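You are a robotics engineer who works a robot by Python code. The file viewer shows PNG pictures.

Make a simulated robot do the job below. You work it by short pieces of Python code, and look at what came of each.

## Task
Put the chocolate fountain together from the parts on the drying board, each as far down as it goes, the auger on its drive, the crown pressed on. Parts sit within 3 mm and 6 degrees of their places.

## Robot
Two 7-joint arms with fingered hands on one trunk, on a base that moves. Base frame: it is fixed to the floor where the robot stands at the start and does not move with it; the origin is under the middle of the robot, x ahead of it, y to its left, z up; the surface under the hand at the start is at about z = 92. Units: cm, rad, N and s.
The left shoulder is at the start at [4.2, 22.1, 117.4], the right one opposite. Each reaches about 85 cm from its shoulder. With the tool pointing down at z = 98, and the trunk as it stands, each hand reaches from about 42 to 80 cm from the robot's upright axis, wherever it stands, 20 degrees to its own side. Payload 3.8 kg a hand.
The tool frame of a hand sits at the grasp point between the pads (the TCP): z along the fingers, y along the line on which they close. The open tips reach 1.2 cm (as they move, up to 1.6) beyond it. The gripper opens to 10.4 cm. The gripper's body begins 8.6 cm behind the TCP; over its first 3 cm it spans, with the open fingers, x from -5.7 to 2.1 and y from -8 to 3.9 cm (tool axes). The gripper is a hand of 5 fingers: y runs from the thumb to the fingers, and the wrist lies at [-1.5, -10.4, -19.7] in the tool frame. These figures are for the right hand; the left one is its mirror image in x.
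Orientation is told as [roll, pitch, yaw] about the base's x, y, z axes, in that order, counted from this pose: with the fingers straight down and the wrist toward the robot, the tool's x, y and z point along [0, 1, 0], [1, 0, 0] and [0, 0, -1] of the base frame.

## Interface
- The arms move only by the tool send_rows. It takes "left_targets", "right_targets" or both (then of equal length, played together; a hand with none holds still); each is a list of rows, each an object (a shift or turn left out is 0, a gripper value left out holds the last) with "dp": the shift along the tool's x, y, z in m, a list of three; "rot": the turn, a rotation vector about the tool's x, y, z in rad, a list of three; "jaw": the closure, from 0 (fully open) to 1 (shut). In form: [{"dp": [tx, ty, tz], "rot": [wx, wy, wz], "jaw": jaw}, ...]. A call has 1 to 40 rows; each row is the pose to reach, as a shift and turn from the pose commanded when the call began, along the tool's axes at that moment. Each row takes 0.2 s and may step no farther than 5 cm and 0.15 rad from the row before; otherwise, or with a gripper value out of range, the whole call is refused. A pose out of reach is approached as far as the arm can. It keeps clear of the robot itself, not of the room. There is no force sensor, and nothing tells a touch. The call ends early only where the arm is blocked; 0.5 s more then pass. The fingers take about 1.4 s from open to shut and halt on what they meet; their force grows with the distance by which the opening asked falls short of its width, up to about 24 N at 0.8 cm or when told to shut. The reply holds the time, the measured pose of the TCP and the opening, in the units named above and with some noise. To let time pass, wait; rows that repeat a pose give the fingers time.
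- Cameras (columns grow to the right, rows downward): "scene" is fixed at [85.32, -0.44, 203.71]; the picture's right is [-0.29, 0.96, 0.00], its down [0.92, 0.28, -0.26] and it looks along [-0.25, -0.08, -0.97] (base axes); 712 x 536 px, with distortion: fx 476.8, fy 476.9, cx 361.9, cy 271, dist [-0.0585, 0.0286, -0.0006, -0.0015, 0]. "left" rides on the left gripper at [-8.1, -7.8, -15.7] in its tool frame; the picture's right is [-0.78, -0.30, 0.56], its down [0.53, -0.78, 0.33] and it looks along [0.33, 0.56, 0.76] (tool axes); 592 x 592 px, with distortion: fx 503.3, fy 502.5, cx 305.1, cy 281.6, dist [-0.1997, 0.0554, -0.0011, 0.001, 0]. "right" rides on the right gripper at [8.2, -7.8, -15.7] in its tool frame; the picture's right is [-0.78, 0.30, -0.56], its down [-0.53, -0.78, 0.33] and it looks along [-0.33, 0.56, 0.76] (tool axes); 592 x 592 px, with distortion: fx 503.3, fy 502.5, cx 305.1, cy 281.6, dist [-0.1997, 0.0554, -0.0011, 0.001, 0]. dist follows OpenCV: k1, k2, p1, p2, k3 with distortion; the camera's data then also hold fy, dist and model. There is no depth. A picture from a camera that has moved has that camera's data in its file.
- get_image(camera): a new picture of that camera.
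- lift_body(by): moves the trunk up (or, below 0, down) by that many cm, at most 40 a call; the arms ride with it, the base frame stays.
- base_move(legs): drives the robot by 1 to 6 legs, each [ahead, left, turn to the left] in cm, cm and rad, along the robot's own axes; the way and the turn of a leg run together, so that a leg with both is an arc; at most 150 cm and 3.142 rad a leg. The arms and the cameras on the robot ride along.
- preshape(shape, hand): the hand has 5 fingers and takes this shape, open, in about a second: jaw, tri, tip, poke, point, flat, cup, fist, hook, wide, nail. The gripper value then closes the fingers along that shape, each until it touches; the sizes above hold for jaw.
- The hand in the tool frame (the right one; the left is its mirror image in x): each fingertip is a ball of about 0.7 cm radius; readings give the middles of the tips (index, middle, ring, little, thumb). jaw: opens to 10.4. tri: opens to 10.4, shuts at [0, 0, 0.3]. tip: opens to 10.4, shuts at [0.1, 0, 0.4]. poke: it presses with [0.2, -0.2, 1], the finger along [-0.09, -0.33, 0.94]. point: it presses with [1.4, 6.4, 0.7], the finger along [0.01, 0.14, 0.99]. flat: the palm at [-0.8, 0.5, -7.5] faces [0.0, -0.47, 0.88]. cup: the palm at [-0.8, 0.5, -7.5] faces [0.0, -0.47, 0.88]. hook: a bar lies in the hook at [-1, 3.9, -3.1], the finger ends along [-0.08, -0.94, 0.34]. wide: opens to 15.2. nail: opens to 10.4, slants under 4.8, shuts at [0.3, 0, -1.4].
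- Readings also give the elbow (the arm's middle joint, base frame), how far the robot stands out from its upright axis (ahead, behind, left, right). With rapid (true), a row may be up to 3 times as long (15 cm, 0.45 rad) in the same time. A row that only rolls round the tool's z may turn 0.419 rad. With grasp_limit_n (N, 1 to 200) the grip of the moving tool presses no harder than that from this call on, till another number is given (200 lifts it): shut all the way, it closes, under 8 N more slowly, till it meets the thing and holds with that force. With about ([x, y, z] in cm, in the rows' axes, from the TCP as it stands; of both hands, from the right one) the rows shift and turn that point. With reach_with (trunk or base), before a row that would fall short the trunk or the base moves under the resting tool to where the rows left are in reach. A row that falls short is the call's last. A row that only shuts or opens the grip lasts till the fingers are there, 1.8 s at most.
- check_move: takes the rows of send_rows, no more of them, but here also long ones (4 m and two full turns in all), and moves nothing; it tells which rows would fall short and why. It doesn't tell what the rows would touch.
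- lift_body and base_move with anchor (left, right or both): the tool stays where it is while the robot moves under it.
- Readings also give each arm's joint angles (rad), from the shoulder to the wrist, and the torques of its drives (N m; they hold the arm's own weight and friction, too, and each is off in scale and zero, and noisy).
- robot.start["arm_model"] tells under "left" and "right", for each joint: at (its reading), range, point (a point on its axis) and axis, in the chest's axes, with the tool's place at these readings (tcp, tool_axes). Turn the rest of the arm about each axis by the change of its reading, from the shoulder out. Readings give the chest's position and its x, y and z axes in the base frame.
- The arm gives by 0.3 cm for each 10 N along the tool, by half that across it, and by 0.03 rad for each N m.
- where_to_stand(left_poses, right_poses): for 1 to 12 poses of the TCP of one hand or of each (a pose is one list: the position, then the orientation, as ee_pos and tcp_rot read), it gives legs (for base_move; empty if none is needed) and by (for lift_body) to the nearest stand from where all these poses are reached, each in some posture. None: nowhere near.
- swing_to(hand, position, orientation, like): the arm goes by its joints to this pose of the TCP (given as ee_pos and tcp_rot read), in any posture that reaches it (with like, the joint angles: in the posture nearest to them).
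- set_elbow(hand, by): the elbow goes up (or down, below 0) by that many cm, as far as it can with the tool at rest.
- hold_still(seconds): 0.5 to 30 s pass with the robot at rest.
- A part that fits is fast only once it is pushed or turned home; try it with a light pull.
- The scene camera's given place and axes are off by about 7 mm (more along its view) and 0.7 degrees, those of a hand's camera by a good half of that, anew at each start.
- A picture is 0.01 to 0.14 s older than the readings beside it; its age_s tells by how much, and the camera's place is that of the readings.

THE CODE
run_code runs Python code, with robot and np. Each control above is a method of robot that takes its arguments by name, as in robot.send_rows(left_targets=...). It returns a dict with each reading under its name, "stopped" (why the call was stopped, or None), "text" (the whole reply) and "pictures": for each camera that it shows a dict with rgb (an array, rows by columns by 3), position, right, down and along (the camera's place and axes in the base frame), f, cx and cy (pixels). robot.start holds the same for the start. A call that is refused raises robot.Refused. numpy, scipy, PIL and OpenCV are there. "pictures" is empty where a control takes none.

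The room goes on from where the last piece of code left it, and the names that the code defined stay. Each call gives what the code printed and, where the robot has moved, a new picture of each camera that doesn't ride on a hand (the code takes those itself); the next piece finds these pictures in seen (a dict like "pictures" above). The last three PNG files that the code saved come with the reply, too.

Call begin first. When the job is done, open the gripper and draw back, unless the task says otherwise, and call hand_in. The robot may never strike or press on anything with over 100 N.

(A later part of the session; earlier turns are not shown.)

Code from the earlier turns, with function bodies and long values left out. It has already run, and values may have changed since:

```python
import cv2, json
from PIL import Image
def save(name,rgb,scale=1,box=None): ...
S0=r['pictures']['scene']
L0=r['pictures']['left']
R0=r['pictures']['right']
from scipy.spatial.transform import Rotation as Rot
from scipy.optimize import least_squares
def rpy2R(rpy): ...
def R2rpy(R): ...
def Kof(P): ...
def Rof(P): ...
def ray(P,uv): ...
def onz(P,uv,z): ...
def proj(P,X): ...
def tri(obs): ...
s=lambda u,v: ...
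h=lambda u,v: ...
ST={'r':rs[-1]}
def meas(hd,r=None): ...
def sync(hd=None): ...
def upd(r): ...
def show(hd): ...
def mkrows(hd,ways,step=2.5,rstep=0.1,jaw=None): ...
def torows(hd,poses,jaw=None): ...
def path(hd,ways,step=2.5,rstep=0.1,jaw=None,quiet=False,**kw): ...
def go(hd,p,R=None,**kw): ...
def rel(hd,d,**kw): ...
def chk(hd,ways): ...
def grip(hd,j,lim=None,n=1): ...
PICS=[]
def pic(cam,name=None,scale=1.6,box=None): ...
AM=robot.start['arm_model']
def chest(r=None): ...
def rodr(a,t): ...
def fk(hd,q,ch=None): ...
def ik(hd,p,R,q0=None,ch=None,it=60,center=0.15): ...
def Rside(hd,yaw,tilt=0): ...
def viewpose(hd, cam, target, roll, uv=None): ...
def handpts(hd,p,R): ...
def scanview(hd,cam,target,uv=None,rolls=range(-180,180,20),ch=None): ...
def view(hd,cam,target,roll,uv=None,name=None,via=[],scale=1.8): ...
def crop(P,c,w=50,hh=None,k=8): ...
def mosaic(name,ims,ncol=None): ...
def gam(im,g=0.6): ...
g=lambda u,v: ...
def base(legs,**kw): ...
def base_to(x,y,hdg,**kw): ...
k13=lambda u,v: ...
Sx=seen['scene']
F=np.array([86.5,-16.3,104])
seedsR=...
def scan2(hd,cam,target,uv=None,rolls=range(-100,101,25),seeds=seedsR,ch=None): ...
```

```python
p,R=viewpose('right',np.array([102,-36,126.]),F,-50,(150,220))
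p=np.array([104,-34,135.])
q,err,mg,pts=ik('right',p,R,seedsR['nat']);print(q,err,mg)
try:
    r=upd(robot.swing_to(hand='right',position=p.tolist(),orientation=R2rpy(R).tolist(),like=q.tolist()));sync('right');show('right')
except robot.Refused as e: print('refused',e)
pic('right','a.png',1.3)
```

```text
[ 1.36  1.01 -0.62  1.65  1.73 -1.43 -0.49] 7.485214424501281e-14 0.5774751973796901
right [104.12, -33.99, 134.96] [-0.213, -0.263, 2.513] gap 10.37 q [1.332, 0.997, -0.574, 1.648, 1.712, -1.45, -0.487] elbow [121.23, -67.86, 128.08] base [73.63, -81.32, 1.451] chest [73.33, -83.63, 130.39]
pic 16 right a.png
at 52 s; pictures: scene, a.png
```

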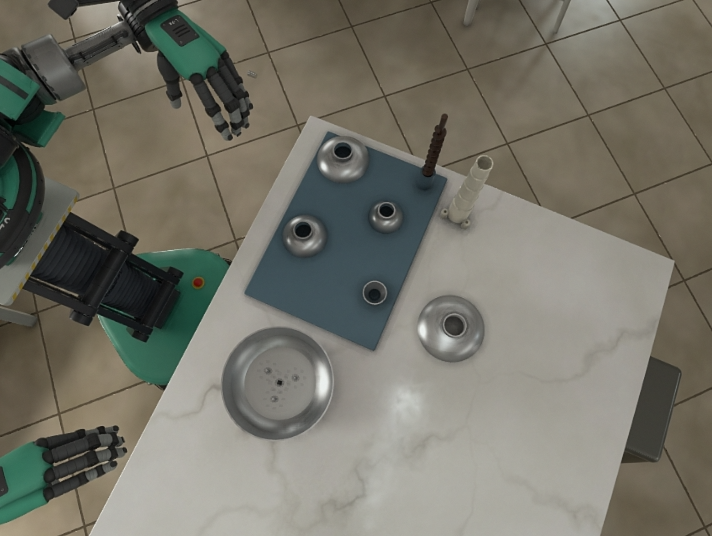

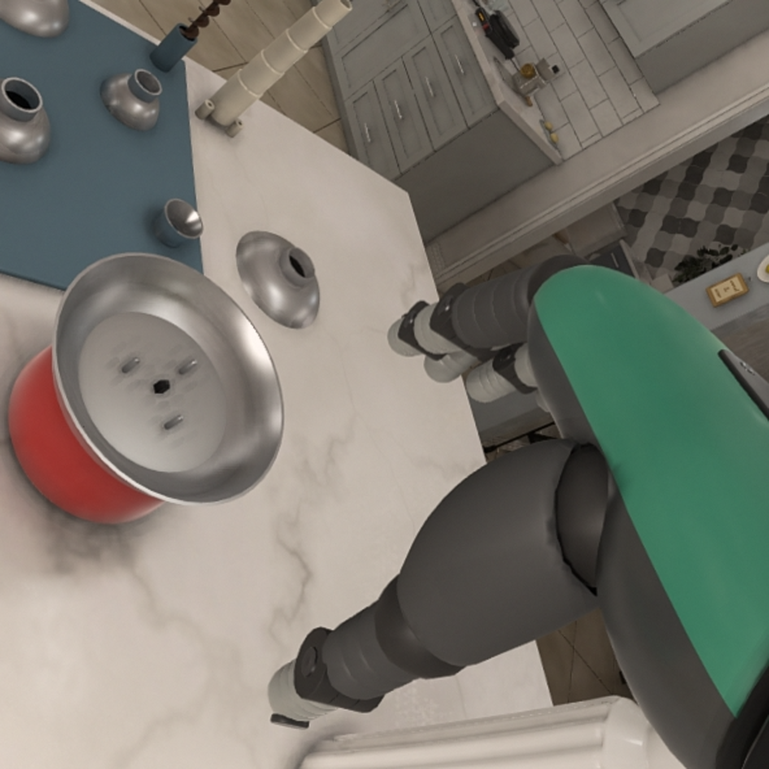

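```python
view('right',(102,-36,127),F,-50,uv=(150,220),name='a.png')
view('right',(86,-38,130),F,-50,uv=(150,220),name='b.png')
view('right',(88,-27,134),F,-60,uv=(170,240),name='c.png')
```

```text
pic 17 right a.png
right [99.65, -20.44, 115.44] [-0.207, -0.236, 2.515] gap 10.37 q [1.131, 0.695, -0.759, 1.306, 1.485, -1.121, -0.757] elbow [115.39, -62.01, 122.13] base [73.64, -81.32, 1.451] chest [73.34, -83.57, 130.6]
  he [  8.3   -7.88 -15.84] [0.0004, 0.0035, -0.0002] cmd err [-0.24  0.1  -0.11]
pic 18 right b.png
right [94.02, -26.44, 116.87] [-0.176, -0.11, 1.82] gap 10.37 q [1.19, 0.705, -0.937, 1.792, 0.819, -1.395, 0.456] elbow [115.46, -61.69, 123.26] base [73.64, -81.32, 1.451] chest [73.32, -83.58, 130.55]
  he [  8.05  -7.88 -15.71] [0.0022, 0.0028, -0.0013] cmd err [-0.15 -0.08 -0.  ]
pic 19 right c.png
right [93.43, -18.33, 117.59] [-0.088, 0.242, 2.161] gap 10.37 q [1.518, 0.22, -0.974, 0.752, 1.121, -1.491, -0.318] elbow [103.09, -53.9, 130.17] base [73.63, -81.32, 1.451] chest [73.31, -83.57, 130.55]
  he [  8.25  -7.88 -15.63] [-0.0004, 0.0034, -0.003] cmd err [-0.2   0.03 -0.03]
at 59 s; pictures: scene, a.png, b.png, c.png
```

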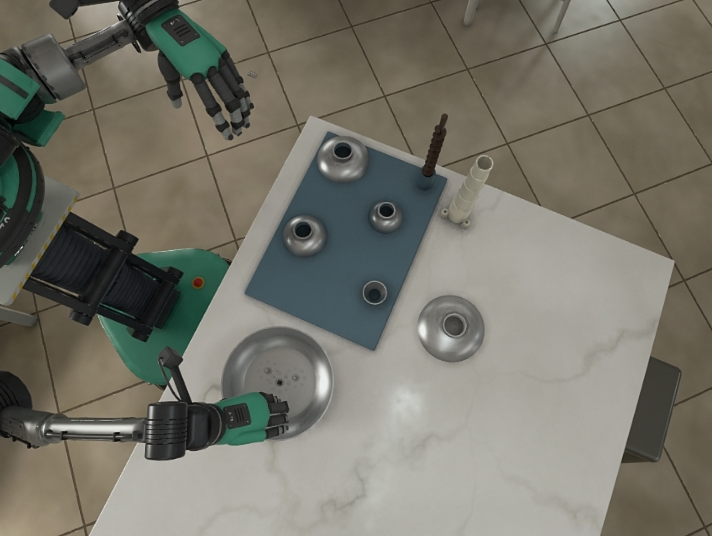

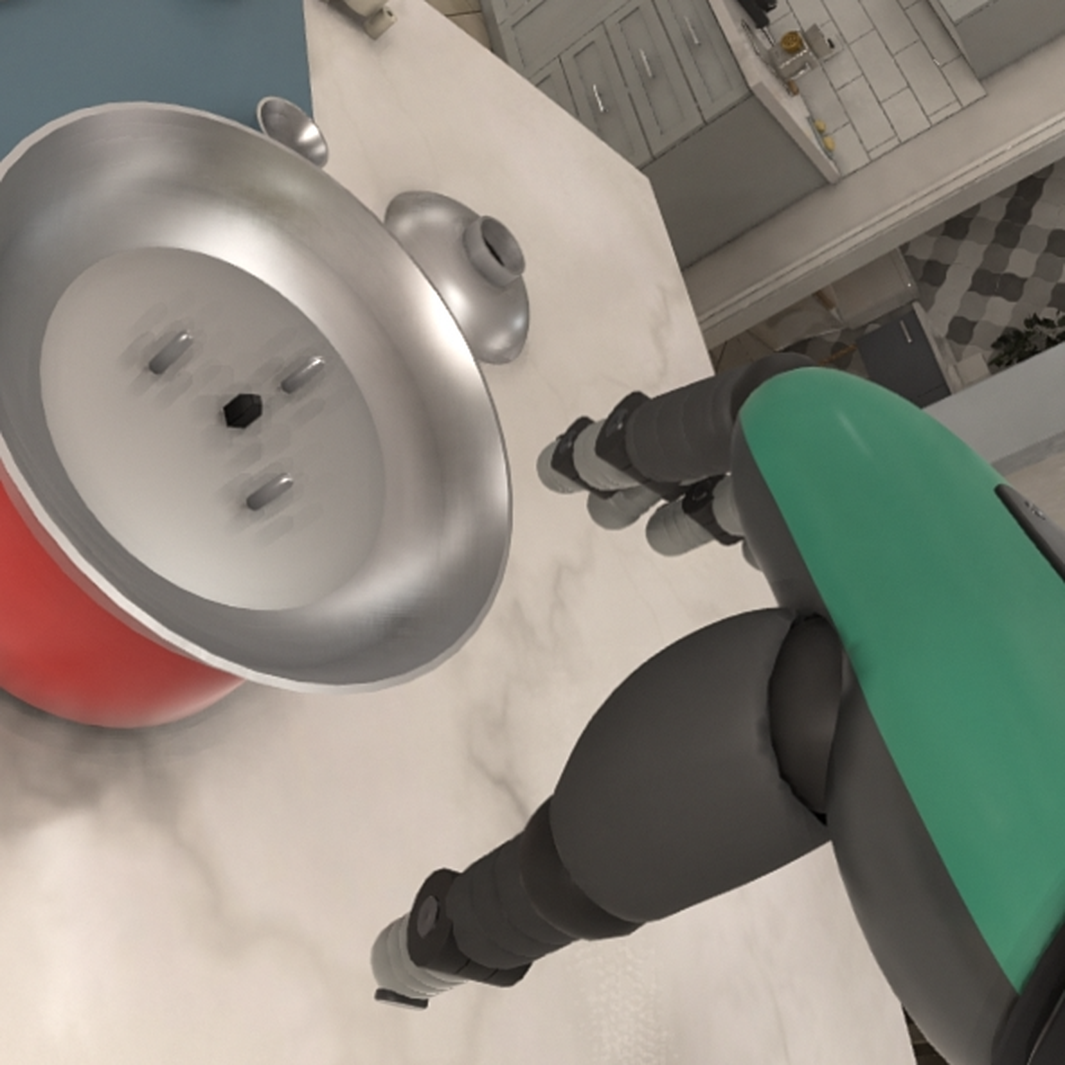

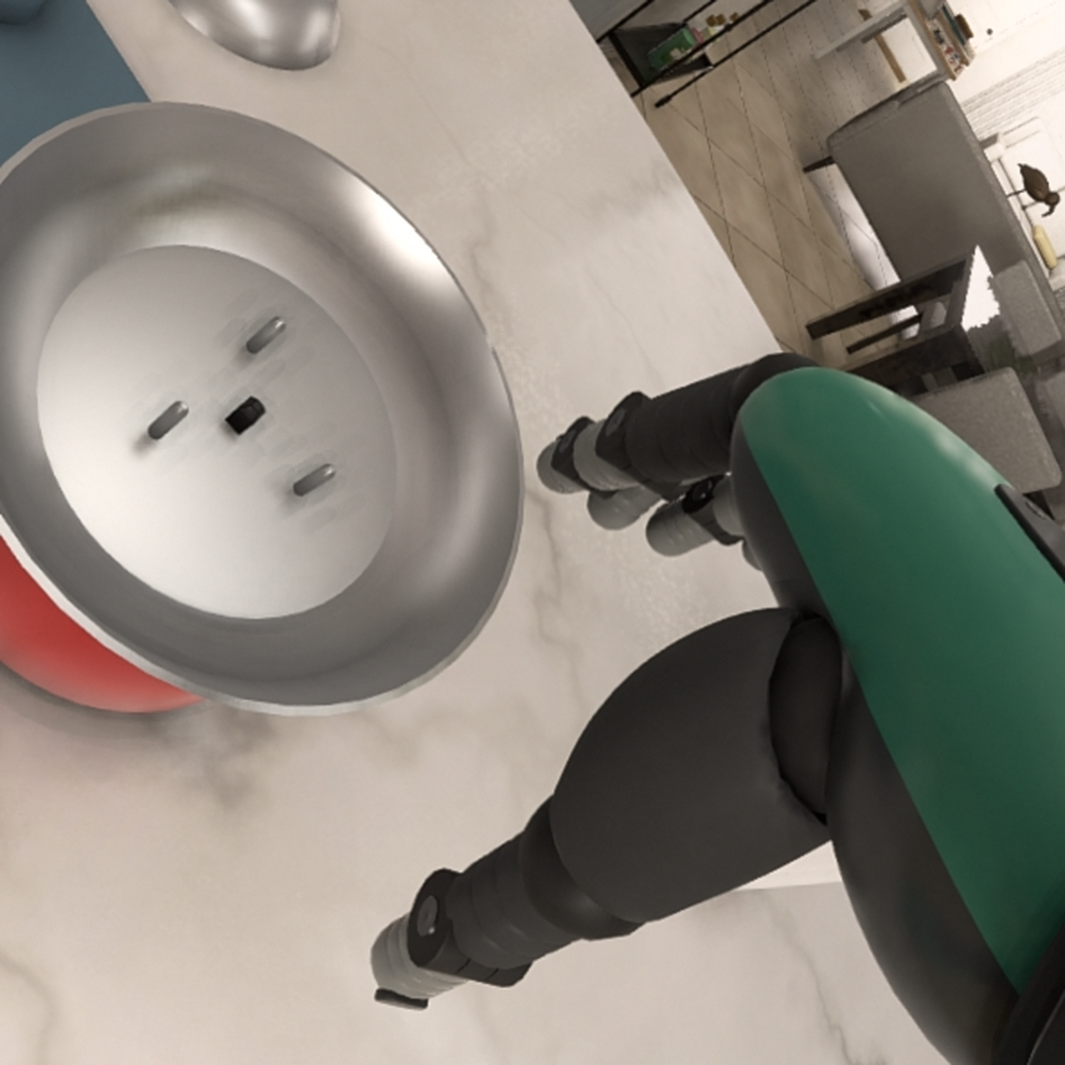

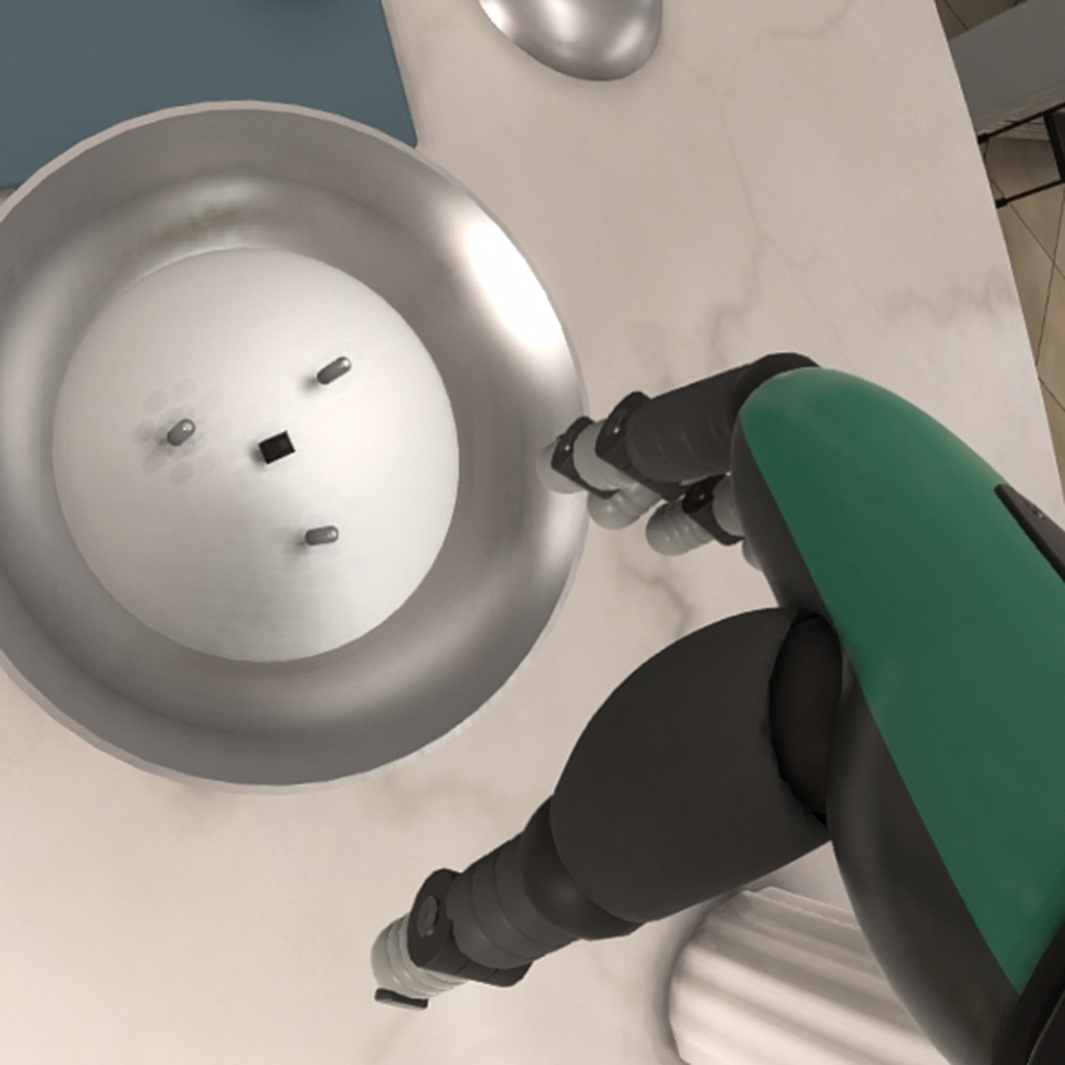

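```python
for P,c in [(S0,'scene'),(L0,'left'),(R0,'right')]: P['cam']=c
n_=lambda u,v:(u,v)
OBS=[(S0,s,dict(tA=(500,213),tB=(361,490),tC=(653,420),tD=(891,824),CR=(612,710),b1=(447,146),b2=(864,312),b3=(609,911),b4=(157,712),DR=(279,1024),fC=(857,426),fA=(931,466))),
(S0,n_,dict(CT=(484.5,162),AT=(444.3,114.7))),
(L0,h,dict(tD=(765,599),b3=(920,343))),(R0,h,dict(tB=(37,570),b4=(273,446),DR=(247,86))),
(PICS[0],h,dict(tD=(678,394),CR=(896,276),CT=(869,617),b3=(790,229))),
(PICS[1],h,dict(tB=(171,369),CR=(27,170),b3=(72,96),b4=(326,316),b1=(10,724),DR=(310,54))),
(PICS[2],g,dict(CT=(692,23),tC=(805,367),tB=(863,260),b3=(470,279),b4=(783,228),fA=(576,546),fB=(674,597),HT=(882,470))),
(PICS[3],g,dict(AT=(1005,38),fA=(526,688),fB=(629,748),HT=(888,630),tC=(816,549),b3=(487,464),b4=(815,458))),
(PICS[4],g,dict(AT=(915,48),CT=(727,152),fA=(682,739),fB=(813,738),HT=(906,541),b3=(298,549))),
(PICS[5],g,dict(CT=(661,478),AT=(816,148),tB=(550,45),tC=(682,262),tA=(882,33),b2=(934,471),b4=(394,24),fA=(740,582),fB=(836,557))),
(PICS[6],g,dict(CT=(596,627),AT=(899,494),tB=(868,201),tC=(816,456),CR=(586,333),b2=(862,773),b3=(474,308),b4=(777,81),fB=(732,772),fC=(727,677))),
(PICS[7],g,dict(CT=(679,323),AT=(1008,136),tB=(849,198),tC=(827,391),CR=(576,311),b2=(905,718),b3=(452,315),b4=(748,136),fA=(659,677),fB=(762,716))),
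(PICS[10],k13,dict(CT=(234,13),AT=(142,7),tB=(181,487),tC=(149,289),tD=(366,241),CR=(314,357),b3=(389,384),b4=(295,635))),
(PICS[11],k13,dict(CT=(609,73),AT=(638,90),tD=(730,114),b2=(618,299))),
(PICS[12],k13,dict(tD=(153,107),CR=(62,216),b3=(170,263),DR=(264,411))),
(PICS[13],k13,dict(CT=(385,223),AT=(376,272),tA=(590,568),tC=(580,400),tD=(585,220),CR=(683,291),b1=(586,678),b2=(427,444),b3=(724,246))),
(PICS[15],k13,dict(tD=(389,360),CR=(458,459),b3=(528,394),b4=(719,615),DR=(710,337))),
(PICS[16],k13,dict(tB=(20,96),tC=(147,82),tD=(302,263),CR=(184,218),DR=(164,385))),
(PICS[17],g,dict(tD=(501,245),CR=(292,131),DR=(251,406),p1=(186,340),p2=(318,364),p3=(285,483))),
(PICS[18],g,dict(DR=(253,409),p1=(181,408),p2=(279,324),p3=(327,472))),
(PICS[19],g,dict(DR=(280,445),p1=(186,427),p2=(342,364),p3=(331,534))),
]
names=sorted({k for P,f,d in OBS for k in d});pl=[]
for P,f,d in OBS:
    if not any(P is Q for Q in pl):pl.append(P)
X0=np.array([tri([(P,f(*d[k])) for P,f,d in OBS if k in d])[0] for k in names])
def adj(P,c,e=None):
    R=Rof(P);p=np.array(P['position'])+R@c[:3];R=R@Rot.from_rotvec(c[3:]).as_matrix()
    if e is not None:p=p+e[:3];R=Rot.from_rotvec(e[3:]).as_matrix()@R
    Q=dict(P);Q.update(position=p,right=R[:,0],down=R[:,1],along=R[:,2]);return Q
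cams=['scene','left','right']
def unpack(x): return x[:18].reshape(3,6),x[18:18+3*len(names)].reshape(-1,3),x[18+3*len(names):].reshape(-1,6)
def res(x,sp=0.08,sr=0.0015):
    C,X,E=unpack(x);out=[]
    for P,f,d in OBS:
        i=[j for j,Q in enumerate(pl) if Q is P][0]
        Q=adj(P,C[cams.index(P['cam'])],E[i]);out.append((proj(Q,X[[names.index(k) for k in d]])-np.array([f(*v) for v in d.values()])).ravel()/0.6)
    out+= [(C/np.array([[.8]*3+[.012]*3,[.4]*3+[.007]*3,[.4]*3+[.007]*3])).ravel(),(E/np.array([sp]*3+[sr]*3)).ravel()]
    return np.concatenate(out)
x0=np.r_[np.zeros(18),X0.ravel(),np.zeros(6*len(pl))]
sol=least_squares(res,x0,loss='soft_l1',x_scale='jac',max_nfev=30)
C,X,E=unpack(sol.x);print(sol.cost,np.round(C,4).tolist())
for k,x in zip(names,X):print(k,x)
print(np.c_[E[:,:3],E[:,3:]*1000])
nobs=sum(len(d) for P,f,d in OBS);print('rms px',np.sqrt(np.mean(sol.fun[:2*nobs]**2))*.6,np.abs(sol.fun[:2*nobs]).max()*.6)
```

```text
65.5663099851048 [[-0.1188, 0.5284, -0.1849, 0.0056, 0.011, -0.0001], [0.1179, 0.2267, 0.5728, -0.0099, 0.0013, 0.0038], [0.526, -0.3427, 0.042, -0.0041, 0.0074, -0.0013]]
AT [ 29.38   0.56 123.06]
CR [61.05 -3.51 96.5 ]
CT [ 34.95  10.6  119.58]
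DR [ 86.58 -16.71 104.19]
HT [29.44  0.38 99.41]
b1 [ 22.05 -27.57  92.82]
b2 [26.13  5.83 92.64]
b3 [73.45  0.06 92.8 ]
b4 [ 69.38 -33.33  92.74]
fA [37.28 13.23 94.62]
fB [31.56 11.41 94.74]
fC [36.    7.44 94.57]
p1 [ 85.02 -19.7  105.1 ]
p2 [ 84.78 -13.88 105.1 ]
p3 [ 89.98 -16.54 104.98]
tA [ 28.8  -21.25  97.44]
tB [ 51.67 -24.    97.66]
tC [41.12 -6.4  97.7 ]
tD [63.19 15.99 96.67]
[[ 0.    0.    0.    0.09  0.11 -0.03]
 [ 0.05  0.05  0.01  0.83 -0.79  0.24]
 [ 0.02 -0.02 -0.01 -0.39 -0.18  0.01]
 [-0.14 -0.01  0.01 -0.18 -0.2   0.01]
 [ 0.02 -0.   -0.02 -0.06  0.06  0.71]
 [-0.03  0.04  0.09 -0.95 -0.63  0.83]
 [ 0.07 -0.04  0.   -0.37  0.27  0.17]
 [ 0.01  0.03 -0.03  0.1  -0.11 -0.09]
 [-0.02 -0.06 -0.01  0.6   0.46  0.03]
 [-0.09 -0.01 -0.06  0.53  0.46 -1.44]
 [ 0.05  0.08 -0.04  1.12  1.4  -0.76]
 [ 0.01 -0.05  0.05 -0.18 -1.16 -0.61]
 [ 0.01  0.01  0.01  0.53  0.27  0.27]
 [-0.02 -0.05 -0.02 -2.15  0.54 -0.17]
 [ 0.02 -0.01  0.02 -0.35 -0.46 -1.08]
 [ 0.02  0.01  0.01  0.21 -0.59  1.1 ]
 [-0.07  0.03  0.05  0.21  2.53  0.58]
 [ 0.02 -0.01 -0.04 -0.08 -0.25 -0.35]
 [-0.05  0.    0.01  0.07  0.31  0.5 ]
 [ 0.02  0.02 -0.    0.2  -0.11 -0.26]]
rms px 0.4419993112769656 2.135679414116197
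at 59 s; pictures: none, as the robot has not moved
```

```python
from scipy.ndimage import map_coordinates,gaussian_filter1d,gaussian_filter
from PIL import ImageDraw
CAL={c:C[i].copy() for i,c in enumerate(cams)};PT={k:x for k,x in zip(names,X)}
for i,P in enumerate(pl):P['e']=E[i].copy()
def cal(P): return adj(P,CAL[P['cam']],P.get('e'))
def circ(c,r,n=48,ax=(0,0,1),a0=0,a1=360):
    ax=np.array(ax,float);ax/=np.linalg.norm(ax);u=np.cross([0,1,0],ax);u/=np.linalg.norm(u);v=np.cross(ax,u)
    a=np.radians(np.linspace(a0,a1,n));return np.array(c)+r*(np.outer(np.cos(a),u)+np.outer(np.sin(a),v))
def overlay(P,curves,c3=None,w=60,hh=None,k=6,c2=None,g_=1.0,col=None):
    Q=cal(P);c=proj(Q,c3)[0] if c2 is None else c2
    im,(x0,y0,k)=crop(P,c,w,hh,k)
    if g_!=1: im=gam(im,g_)
    d=ImageDraw.Draw(im);cols=col or ['red','lime','yellow','cyan','magenta','orange']
    for j,cv in enumerate(curves):
        uv=(proj(Q,cv)-[x0,y0]+.5)*k-.5
        for u,v in uv:d.ellipse([u-1,v-1,u+1,v+1],fill=cols[j%len(cols)])
    d.text((3,3),f"pic {P.get('id')} x0={x0} y0={y0} k={k}",fill='yellow')
    return im
def gray(P):
    if 'g' not in P:P['g']=np.asarray(P['rgb'],float)
    return P['g']
def samp(P,uv):
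    G=gray(P);return np.stack([map_coordinates(G[...,c],[uv[...,1],uv[...,0]],order=1,mode='nearest') for c in range(3)],-1)
def findedge(P,uv,nrm,w=3,mode='abs',sig=0.6):
    t=np.arange(-w-2,w+2.01,.1);pr=samp(P,uv[:,None]+t[None,:,None]*nrm[:,None])
    if mode=='abs':sc=np.linalg.norm(gaussian_filter1d(pr,sig*10,axis=1,order=1),axis=2)*10
    elif mode in('+','-'):sc=gaussian_filter1d(pr.mean(2),sig*10,axis=1,order=1)*10*(1 if mode=='+' else -1)
    elif mode=='ridge':sc=-gaussian_filter1d(pr.mean(2),10,axis=1,order=2)*100
    elif mode=='dark':sc=gaussian_filter1d(pr.mean(2),10,axis=1,order=2)*100
    elif mode=='yel':sc=-gaussian_filter1d(pr[...,0]-pr[...,2],sig*10,axis=1,order=1)*10
    m=np.abs(t)<=w+1e-6;sc=sc[:,m];i=sc.argmax(1);tt=t[m][i];st=sc.max(1)
    st[(i==0)|(i==m.sum()-1)]=0
    H,W=gray(P).shape[:2];st[(uv[:,0]<4)|(uv[:,1]<4)|(uv[:,0]>W-5)|(uv[:,1]>H-5)]=0
    return tt,st
# straightened side view: resample picture on a vertical plane through an axis, facing the camera
def sideview(P,c,z0,z1,hw,ppc=40,ax=(0,0,1)):
    Q=cal(P);ax=np.array(ax,float);d=np.array([c[0],c[1],0])-[Q['position'][0],Q['position'][1],0];u=np.cross(d,ax);u/=np.linalg.norm(u)
    xs=np.arange(-hw,hw,1/ppc);zs=np.arange(z1,z0,-1/ppc)
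    X=np.array([c[0],c[1],0])+xs[None,:,None]*u+zs[:,None,None]*ax
    uv=proj(Q,X.reshape(-1,3)).reshape(len(zs),len(xs),2)
    im=cv2.remap(np.asarray(P['rgb']),uv[...,0].astype(np.float32),uv[...,1].astype(np.float32),cv2.INTER_CUBIC)
    return im,xs,zs,u
def sideim(P,c,z0,z1,hw,ppc=40,g_=1):
    im,xs,zs,u=sideview(P,c,z0,z1,hw,ppc);im=gam(Image.fromarray(im),g_);d=ImageDraw.Draw(im)
    for z in range(int(np.ceil(z0)),int(z1)+1):
        y=(z1-z)*ppc;d.line([0,y,8,y],fill='red');d.text((9,y-5),str(z),fill='red')
        for x in range(-int(hw),int(hw)+1):xx=(x+hw)*ppc;d.ellipse([xx-1,y-1,xx+1,y+1],fill='cyan' if x==0 else 'red')
    return im
cc=(34.95,10.65)
mosaic('a.png',[sideim(PICS[i],cc,91,121,4.6,42) for i in (3,4,2)])
for i in (3,4,2):
    im,xs,zs,u=sideview(PICS[i],cc,91,121,4,50);G=im.astype(float)
    out=[]
    for z in (97,101.5,106.5,112,117.5):
        row=G[np.abs(zs-z)<0.8].mean(0);gr=np.linalg.norm(gaussian_filter1d(row,2,axis=0,order=1),axis=1)
        l=xs[(xs<-1.4)&(xs>-2.9)][gr[(xs<-1.4)&(xs>-2.9)].argmax()];r_=xs[(xs>1.4)&(xs<2.9)][gr[(xs>1.4)&(xs<2.9)].argmax()];out.append((z,round(r_-l,2),round((l+r_)/2,2)))
    print(out)
mosaic('b.png',[sideim(PICS[3],PT['tC'],91,100,6,50),sideim(PICS[2],PT['tB'],91,100,6,50),sideim(PICS[4],PT['tA'],91,100,7,50),sideim(PICS[17],PT['tD'],90,99,8,44),sideim(PICS[4],PT['CR'],91,99,6,50),sideim(PICS[2],PT['CR'],91,99,6,50)],2)
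```

```text
[(97, np.float64(5.12), np.float64(0.02)), (101.5, np.float64(4.8), np.float64(-0.02)), (106.5, np.float64(4.3), np.float64(-0.07)), (112, np.float64(4.02), np.float64(0.15)), (117.5, np.float64(3.52), np.float64(0.02))]
[(97, np.float64(5.18), np.float64(-0.03)), (101.5, np.float64(4.78), np.float64(-0.03)), (106.5, np.float64(4.32), np.float64(-0.04)), (112, np.float64(4.86), np.float64(0.45)), (117.5, np.float64(3.42), np.float64(0.07))]
[(97, np.float64(5.08), np.float64(0.02)), (101.5, np.float64(4.86), np.float64(-0.01)), (106.5, np.float64(4.42), np.float64(-0.01)), (112, np.float64(3.9), np.float64(-0.05)), (117.5, np.float64(3.42), np.float64(0.07))]
at 59 s; pictures: a.png, b.png
```

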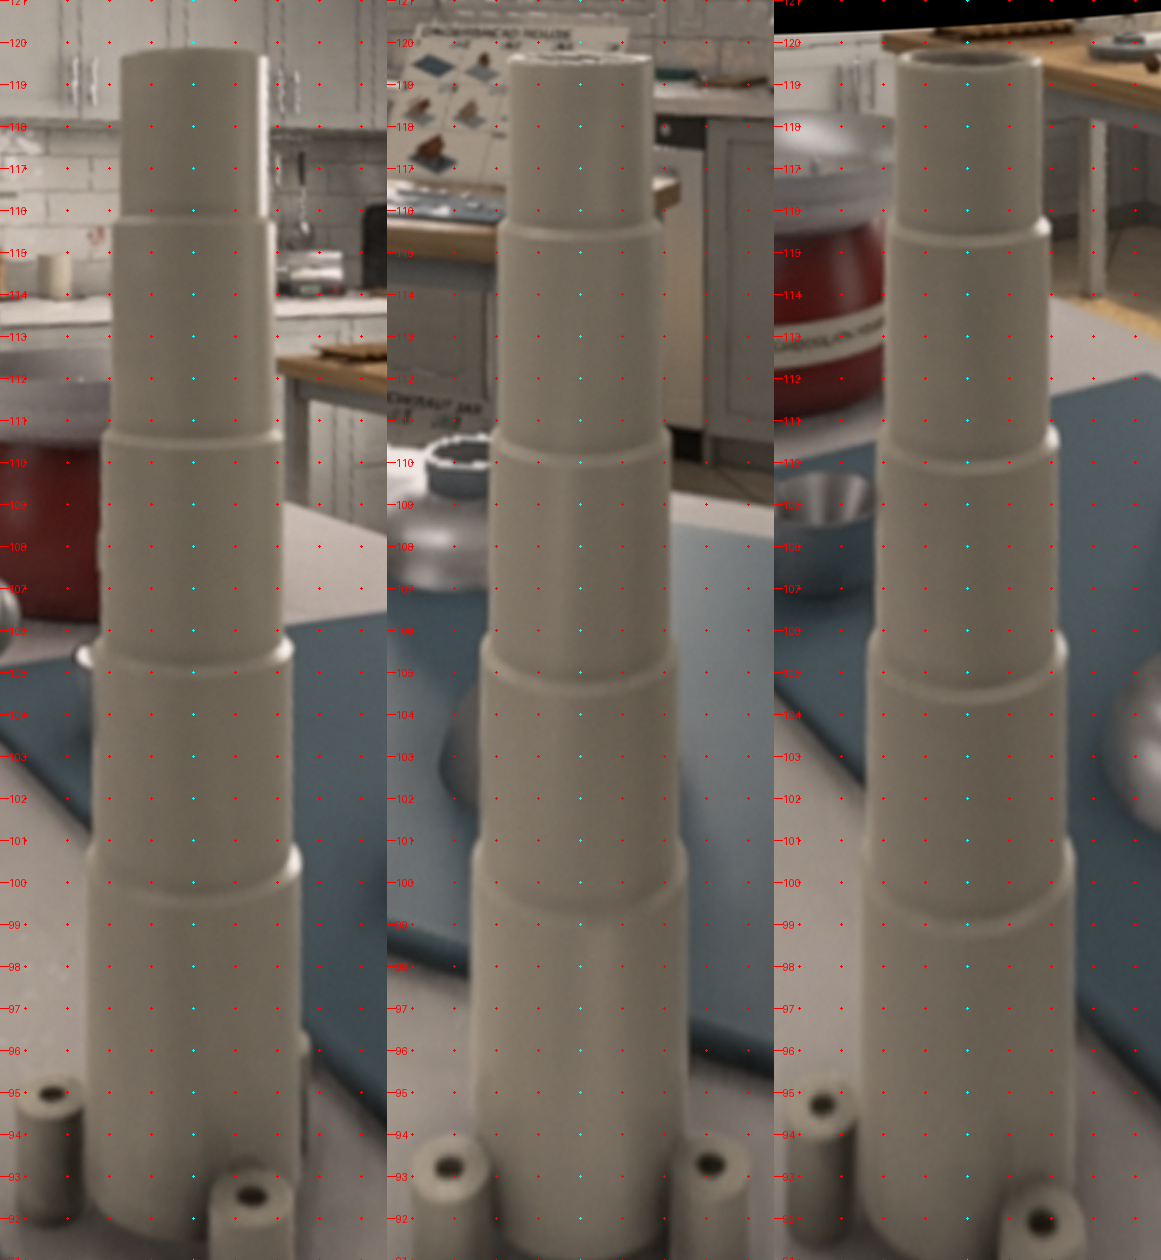

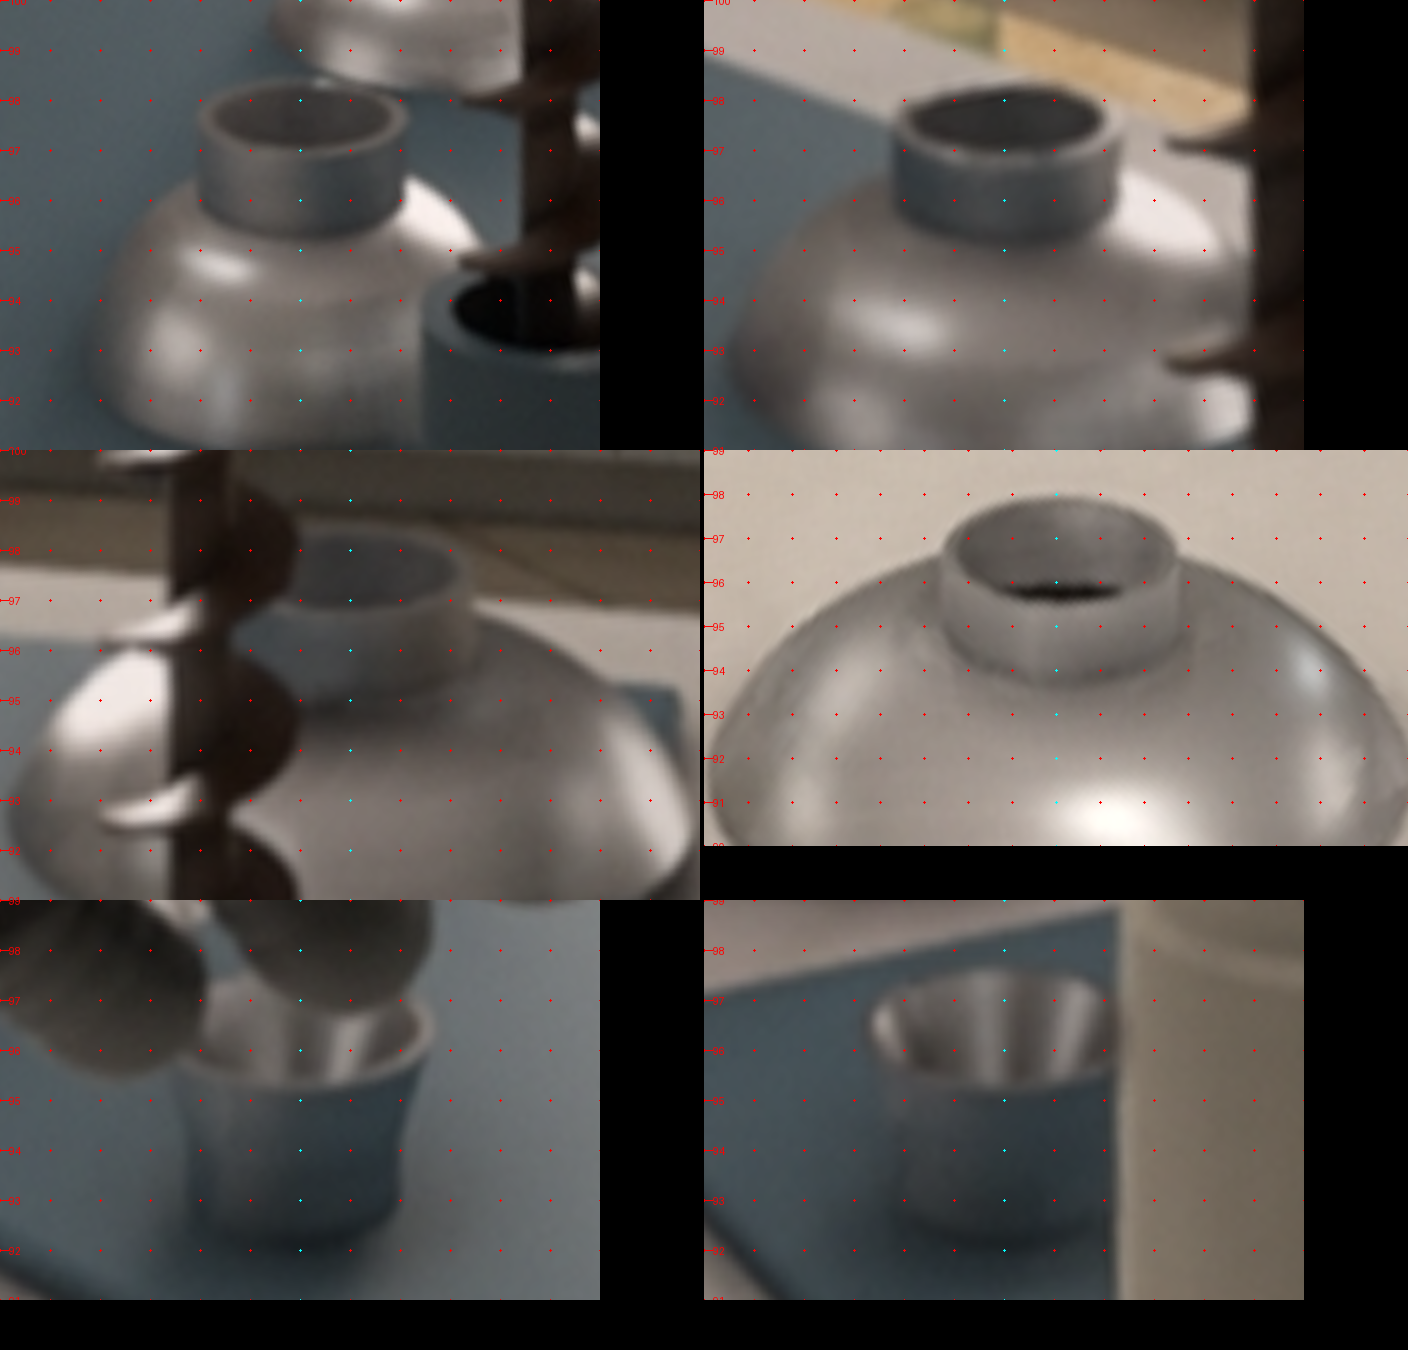

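```python
go('right',(92,-30,128),Rside('right',105,0))
for sh in ['tri','tip','jaw']:
    r=upd(robot.preshape(shape=sh,hand='right'));print(sh,r['right_finger_gap'],r['right_fingertips'])
    for j in (0.5,0.6,0.88):
        grip('right',j)
        if j==0.6: pic('right',sh+'.png',1.0)
    grip('right',0)
def fitcircles(items,x0,model,ws=(4,2.5,1.5),minst=2,verbose=True,prior=None):
    # items: list of (P,key,mode); model(x,key,P)-> Nx3 closed/open curve
    x=np.array(x0,float)
    for w in ws:
        data=[]
        for P,key,mode in items:
            Q=cal(P);uv=proj(Q,model(x,key,Q));t=np.gradient(uv,axis=0);nrm=np.c_[t[:,1],-t[:,0]];nrm/=np.linalg.norm(nrm,axis=1)[:,None]+1e-9
            tt,st=findedge(P,uv,nrm,w,mode);ok=st>minst
            data.append((Q,key,ok,(uv+tt[:,None]*nrm)[ok],nrm[ok]))
        def rs(x):
            o=[((proj(Q,model(x,key,Q))[ok]-m)*nr).sum(1) for Q,key,ok,m,nr in data]
            if prior is not None:o.append(prior(x))
            return np.concatenate(o)
        so=least_squares(rs,x,loss='cauchy',f_scale=0.4);x=so.x
    if verbose:print('fit',np.round(x,3).tolist(),'n',len(so.fun),'med',round(float(np.median(np.abs(so.fun))),2))
    return x
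mc=lambda x,k,Q:circ(x[:3],x[3],90)
fl=fitcircles([(PICS[i],0,'abs') for i in (12,15,16,17,18,19)],[86.59,-16.71,103.0,7.1],mc,ws=(8,4,2))
rim=fitcircles([(PICS[i],0,'ridge') for i in (12,15,16,17,18,19)],[86.59,-16.71,107,11],mc,ws=(10,5,2))
```

```text
right [91.86, -30.0, 128.08] [1.567, -0.002, 0.26] gap 10.37 q [0.377, 0.237, -0.536, 2.262, -0.688, -1.288, 2.279] elbow [102.67, -70.22, 104.65] base [73.64, -81.32, 1.451] chest [73.29, -83.57, 130.58]
   err [-0.14  0.    0.08] [-0.003, -0.003, -0.002]
tri 10.22 [[0.76, 5.79, 0.26], [-0.89, 5.89, 0.43], [-2.48, -0.71, -5.24], [-3.59, -0.86, -5.47], [-0.05, -5.86, 0.19]]
gap 5.16 tips [[0.84, 3.27, 0.42], [-0.94, 3.34, 0.43], [-2.47, -0.7, -5.53], [-3.6, -0.82, -6.25], [-0.06, -3.47, 0.29]]
gap 4.06 tips [[0.93, 2.81, 0.39], [-0.86, 2.68, 0.39], [-2.42, -0.72, -5.57], [-3.6, -0.82, -6.25], [0.04, -2.67, 0.33]]
pic 20 right tri.png
gap 1.3 tips [[0.85, 1.2, 0.38], [-0.94, 1.19, 0.36], [-2.42, -0.72, -5.57], [-3.71, -0.74, -6.26], [0.02, -1.32, 0.18]]
gap 10.37 tips [[0.9, 5.84, 0.32], [-0.89, 5.89, 0.41], [-2.46, -0.66, -5.53], [-3.71, -0.74, -6.26], [-0.02, -6.01, 0.09]]
tip 10.1 [[-0.06, 5.65, 0.34], [-0.8, -0.34, -4.15], [-2.46, -0.66, -5.53], [-3.71, -0.74, -6.26], [-0.02, -6.01, 0.09]]
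gap 5.04 tips [[0.02, 3.2, 0.46], [-0.91, -0.37, -4.7], [-2.46, -0.66, -5.53], [-3.54, -0.8, -6.2], [-0.01, -3.32, 0.29]]
gap 3.56 tips [[0.09, 2.36, 0.41], [-0.91, -0.37, -4.7], [-2.49, -0.75, -5.57], [-3.65, -0.86, -6.17], [0.01, -2.45, 0.25]]
pic 21 right tip.png
gap 1.37 tips [[0.12, 1.34, 0.28], [-0.96, -0.26, -4.7], [-2.47, -0.67, -5.36], [-3.65, -0.86, -6.17], [0.02, -1.31, 0.27]]
gap 9.13 tips [[0.05, 5.83, 0.18], [-0.96, -0.26, -4.7], [-2.47, -0.67, -5.36], [-3.65, -0.86, -6.17], [-0.04, -5.93, 0.2]]
jaw 9.37 [[0.55, 5.88, 0.3], [-1.12, 5.21, 0.41], [-2.87, 5.14, 0.16], [-4.44, 4.61, -1.4], [-0.04, -5.93, 0.2]]
gap 5.16 tips [[0.51, 3.27, 0.48], [-1.1, 3.24, 0.34], [-2.61, 3.4, -0.03], [-4.35, 3.54, -1.17], [-0.02, -3.46, 0.26]]
gap 4.06 tips [[0.57, 2.68, 0.39], [-1.12, 2.78, 0.41], [-2.77, 2.85, 0.04], [-4.24, 3.02, -1.18], [-0.07, -2.67, 0.28]]
pic 22 right jaw.png
gap 1.25 tips [[0.58, 0.69, 0.05], [-1.06, 1.14, 0.2], [-2.77, 1.36, -0.04], [-4.24, 1.46, -1.17], [0.08, -0.43, -0.04]]
gap 9.79 tips [[0.59, 5.78, 0.37], [-1.09, 5.87, 0.36], [-2.81, 5.85, -0.01], [-4.26, 5.65, -1.86], [-0.03, -5.86, 0.08]]
fit [86.574, -16.741, 103.133, 7.366] n 509 med 0.2
fit [86.636, -16.629, 106.789, 11.204] n 403 med 0.52
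at 91 s; pictures: scene, tri.png, tip.png, jaw.png
```

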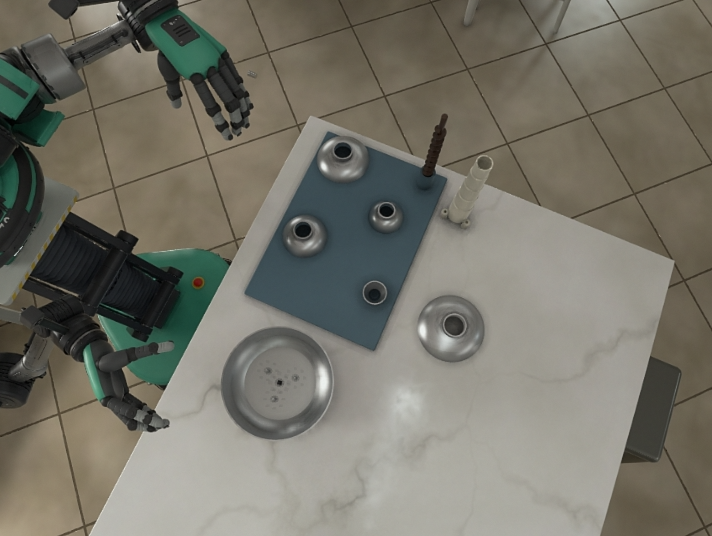

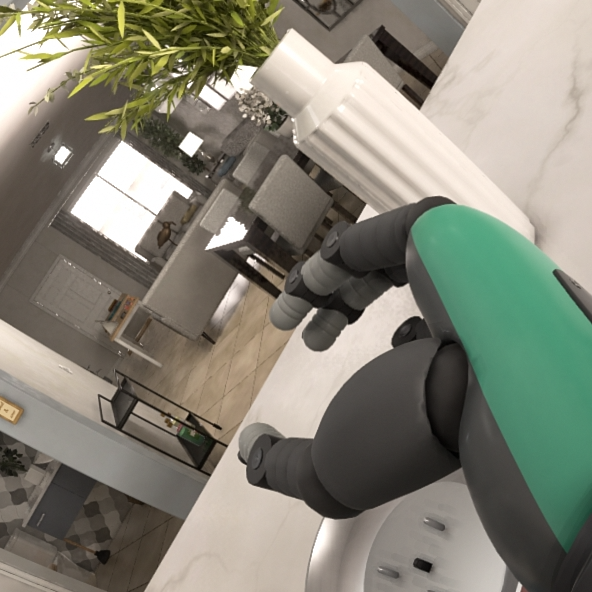

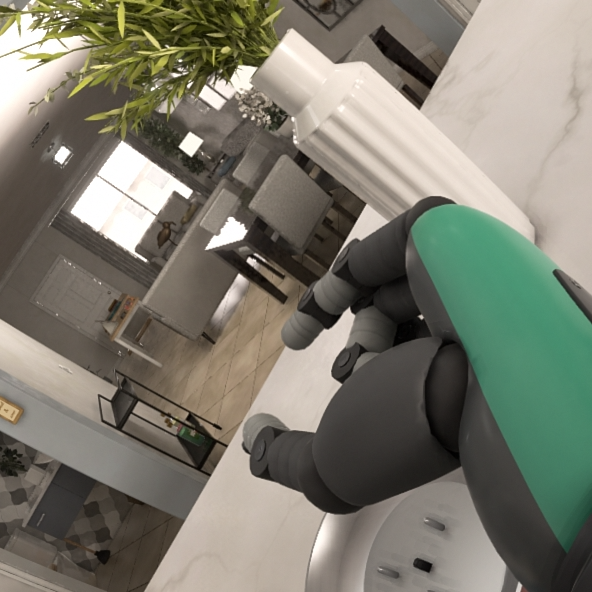

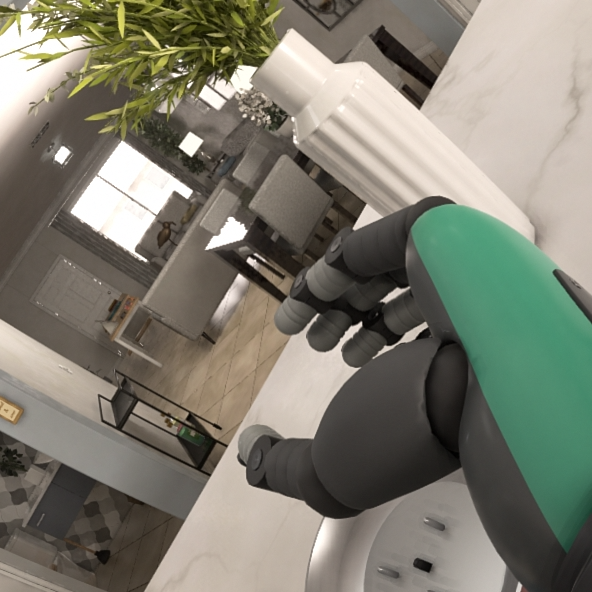

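```python
def chest_at(x,y,hdg,z=130.5):
    f=(130.1-z)/12.45;pit=0.02+0.093*f;off=-2.2+2.7*f
    Rz=Rot.from_euler('z',hdg).as_matrix()
    return np.array([x,y,z])+Rz@[off,0,0],Rz@Rot.from_euler('y',pit).as_matrix()
def edge(x,y): return ((-34.39-(x-19.33)*0.1235)-y)*0.9925
def test(hd,p,R,ch=None,seeds=None,lab=''):
    best=None
    for q0 in seeds or [seedsR['nat'],[0.9,0.6,-0.8,1.4,0,-1.0,1.5],[1.2,0.6,-1,1.4,1.0,-0.8,0.8]]:
        o=ik(hd,np.array(p,float),R,q0,ch=ch)
        if best is None or (o[1]<0.2,o[2])>(best[1]<0.2,best[2]):best=o
    q,err,mg,pts=best;print(lab,'err %.1f mg %.2f'%(err,mg),'q',q,'elbow',pts[3],'j6',pts[5]);return q
for bx,by,bh,z in [(30,-70,1.45,130),(30,-70,1.45,122),(36,-70,1.45,122),(40,-72,1.65,122),(25,-68,1.45,122)]:
    for psi in (135,150):
        test('right',(34.95,10.65,108.5),Rside('right',psi,0),chest_at(bx,by,bh,z),lab=f'{bx,by,bh,z} edge {edge(bx,by):.0f} psi {psi}')
for bx,by in [(74,-81),(70,-86),(66,-86)]:
  for psi in (90,105):
    for z in (120,126): test('right',(86.58,-16.72,z),Rside('right',psi,0),chest_at(bx,by,1.45,130),lab=f'{bx,by} place psi {psi} z{z}')
```

```text
(30, -70, 1.45, 130) edge 34 psi 135 err 5.6 mg 0.30 q [ 1.16 -0.1  -1.02  0.34  1.45  0.29  1.  ] elbow [ 49.93 -43.62 119.32] j6 [ 43.31 -12.65 110.3 ]
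(30, -70, 1.45, 130) edge 34 psi 150 err 6.8 mg 0.12 q [ 1.17 -0.28  0.35  0.17  1.85 -0.4  -0.75] elbow [ 48.32 -43.25 120.82] j6 [ 43.69 -12.54 109.88]
(30, -70, 1.45, 122) edge 34 psi 135 err 0.0 mg 0.09 q [ 1.09 -0.31 -0.01  0.55 -0.34 -0.01  1.76] elbow [ 46.63 -43.12 109.46] j6 [ 41.52 -10.68 107.  ]
(30, -70, 1.45, 122) edge 34 psi 150 err 0.9 mg 0.16 q [ 1.27 -0.24  0.17  0.26  1.65 -0.35 -0.34] elbow [ 49.3  -41.06 113.85] j6 [ 46.39  -8.93 107.28]
(36, -70, 1.45, 122) edge 33 psi 135 err 0.4 mg 0.01 q [ 1.29 -0.39 -0.02  0.19  0.61  0.2   0.85] elbow [ 50.47 -41.74 114.91] j6 [ 41.61 -10.99 107.13]
(36, -70, 1.45, 122) edge 33 psi 150 err 3.4 mg 0.07 q [ 1.46 -0.26 -1.92  0.1   1.23  0.29  2.16] elbow [ 51.6  -41.33 115.37] j6 [ 46.66  -9.39 109.04]
(40, -72, 1.65, 122) edge 35 psi 135 err 1.7 mg 0.00 q [ 1.15 -0.4   0.55  0.53  0.09  0.07  0.8 ] elbow [ 49.79 -42.26 110.81] j6 [ 42.4  -10.41 106.89]
(40, -72, 1.65, 122) edge 35 psi 150 err 0.0 mg 0.29 q [ 1.3  -0.03 -0.92  0.33  0.62  0.14  1.8 ] elbow [ 56.38 -39.1  113.45] j6 [ 46.82  -8.26 107.  ]
(25, -68, 1.45, 122) edge 33 psi 135 err 0.0 mg 0.31 q [ 0.94 -0.09 -0.3   0.88 -0.05 -0.16  1.79] elbow [ 46.73 -43.13 104.88] j6 [ 41.52 -10.68 107.  ]
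(25, -68, 1.45, 122) edge 33 psi 150 err 0.0 mg 0.60 q [ 1.39  0.21 -1.54  0.64  1.05  0.23  1.94] elbow [ 53.99 -39.54 114.35] j6 [ 46.82  -8.26 107.  ]
(74, -81) place psi 90 z120 err 0.0 mg 0.27 q [ 0.64 -0.13 -0.63  1.42 -1.15 -1.27  2.71] elbow [ 92.86 -62.77 107.91] j6 [ 76.14 -36.45 118.51]
(74, -81) place psi 90 z126 err 0.0 mg 0.27 q [ 0.74 -0.14 -0.63  1.47 -1.06 -1.33  2.58] elbow [ 93.01 -60.67 109.9 ] j6 [ 76.14 -36.45 124.51]
(74, -81) place psi 105 z120 err 0.0 mg 0.32 q [ 0.5  -0.08 -0.5   1.62 -0.98 -0.94  2.51] elbow [ 94.31 -65.89 105.4 ] j6 [ 81.6  -38.48 118.51]
(74, -81) place psi 105 z126 err 0.0 mg 0.34 q [ 0.62 -0.06 -0.52  1.67 -0.85 -1.06  2.39] elbow [ 95.07 -63.16 107.36] j6 [ 81.6  -38.48 124.51]
(70, -86) place psi 90 z120 err 0.0 mg 0.25 q [ 0.74 -0.14 -0.51  1.23 -1.15 -1.12  2.75] elbow [ 89.16 -65.5  110.06] j6 [ 76.14 -36.45 118.51]
(70, -86) place psi 90 z126 err 0.0 mg 0.28 q [ 0.84 -0.12 -0.53  1.29 -1.03 -1.2   2.63] elbow [ 89.9  -63.68 112.11] j6 [ 76.14 -36.45 124.51]
(70, -86) place psi 105 z120 err 0.0 mg 0.31 q [ 0.61 -0.1  -0.38  1.42 -0.96 -0.8   2.51] elbow [ 90.54 -68.16 107.39] j6 [ 81.6  -38.48 118.51]
(70, -86) place psi 105 z126 err 0.0 mg 0.33 q [ 0.72 -0.07 -0.41  1.48 -0.81 -0.91  2.4 ] elbow [ 91.55 -65.97 109.35] j6 [ 81.6  -38.48 124.51]
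(66, -86) place psi 90 z120 err 0.0 mg 0.30 q [ 0.7  -0.09 -0.44  1.29 -1.13 -1.05  2.7 ] elbow [ 86.64 -66.23 109.15] j6 [ 76.14 -36.45 118.51]
(66, -86) place psi 90 z126 err 0.0 mg 0.32 q [ 0.79 -0.08 -0.45  1.35 -1.01 -1.12  2.57] elbow [ 87.17 -64.42 111.08] j6 [ 76.14 -36.45 124.51]
(66, -86) place psi 105 z120 err 0.0 mg 0.32 q [ 0.58 -0.08 -0.28  1.46 -0.89 -0.72  2.42] elbow [ 87.28 -68.76 106.87] j6 [ 81.6  -38.48 118.51]
(66, -86) place psi 105 z126 err 0.0 mg 0.36 q [ 0.69 -0.04 -0.32  1.52 -0.74 -0.84  2.31] elbow [ 88.59 -66.55 108.77] j6 [ 81.6  -38.48 124.51]
at 91 s; pictures: none, as the robot has not moved
```

```python
upd(robot.preshape(shape='tri',hand='right'))
go('right',(100,-22,128),Rside('right',135,0))
base_to(26,-73,1.451)
base_to(26,-67.5,1.451)
r=upd(robot.lift_body(by=-8));sync();show('right');show('left')
pic('right','a.png',1.3);pic('left','b.png',1.3)
```

```text
right [99.87, -21.98, 127.93] [1.572, 0.0, 0.788] gap 9.58 q [0.531, 0.761, -0.339, 1.918, 0.407, -0.55, 2.061] elbow [116.7, -71.59, 112.89] base [73.64, -81.32, 1.451] chest [73.47, -83.51, 130.53]
   err [-0.13  0.02 -0.07] [0.001, 0.001, 0.003]
base [26.15, -73.09, 1.448] stands [67.6, 34.4, 54.4, 49.3]
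base [25.99, -67.23, 1.456] stands [67.9, 35.7, 54.3, 49.4]
right [51.89, -8.25, 120.08] [1.565, 0.0, 0.793] gap 9.58 q [0.457, 0.363, -0.021, 1.981, 0.543, -0.763, 1.522] elbow [60.18, -55.32, 98.24] base [25.99, -67.26, 1.454] chest [25.64, -68.28, 122.58]
left [5.18, -20.41, 134.07] [-0.3, -0.199, 1.253] gap 10.36 q [1.384, 0.955, -0.264, 1.84, 1.461, -1.799, 0.564] elbow [-17.28, -41.52, 120.54] base [25.99, -67.26, 1.454] chest [25.64, -68.28, 122.58]
pic 23 right a.png
pic 24 left b.png
at 103 s; pictures: scene, a.png, b.png
```

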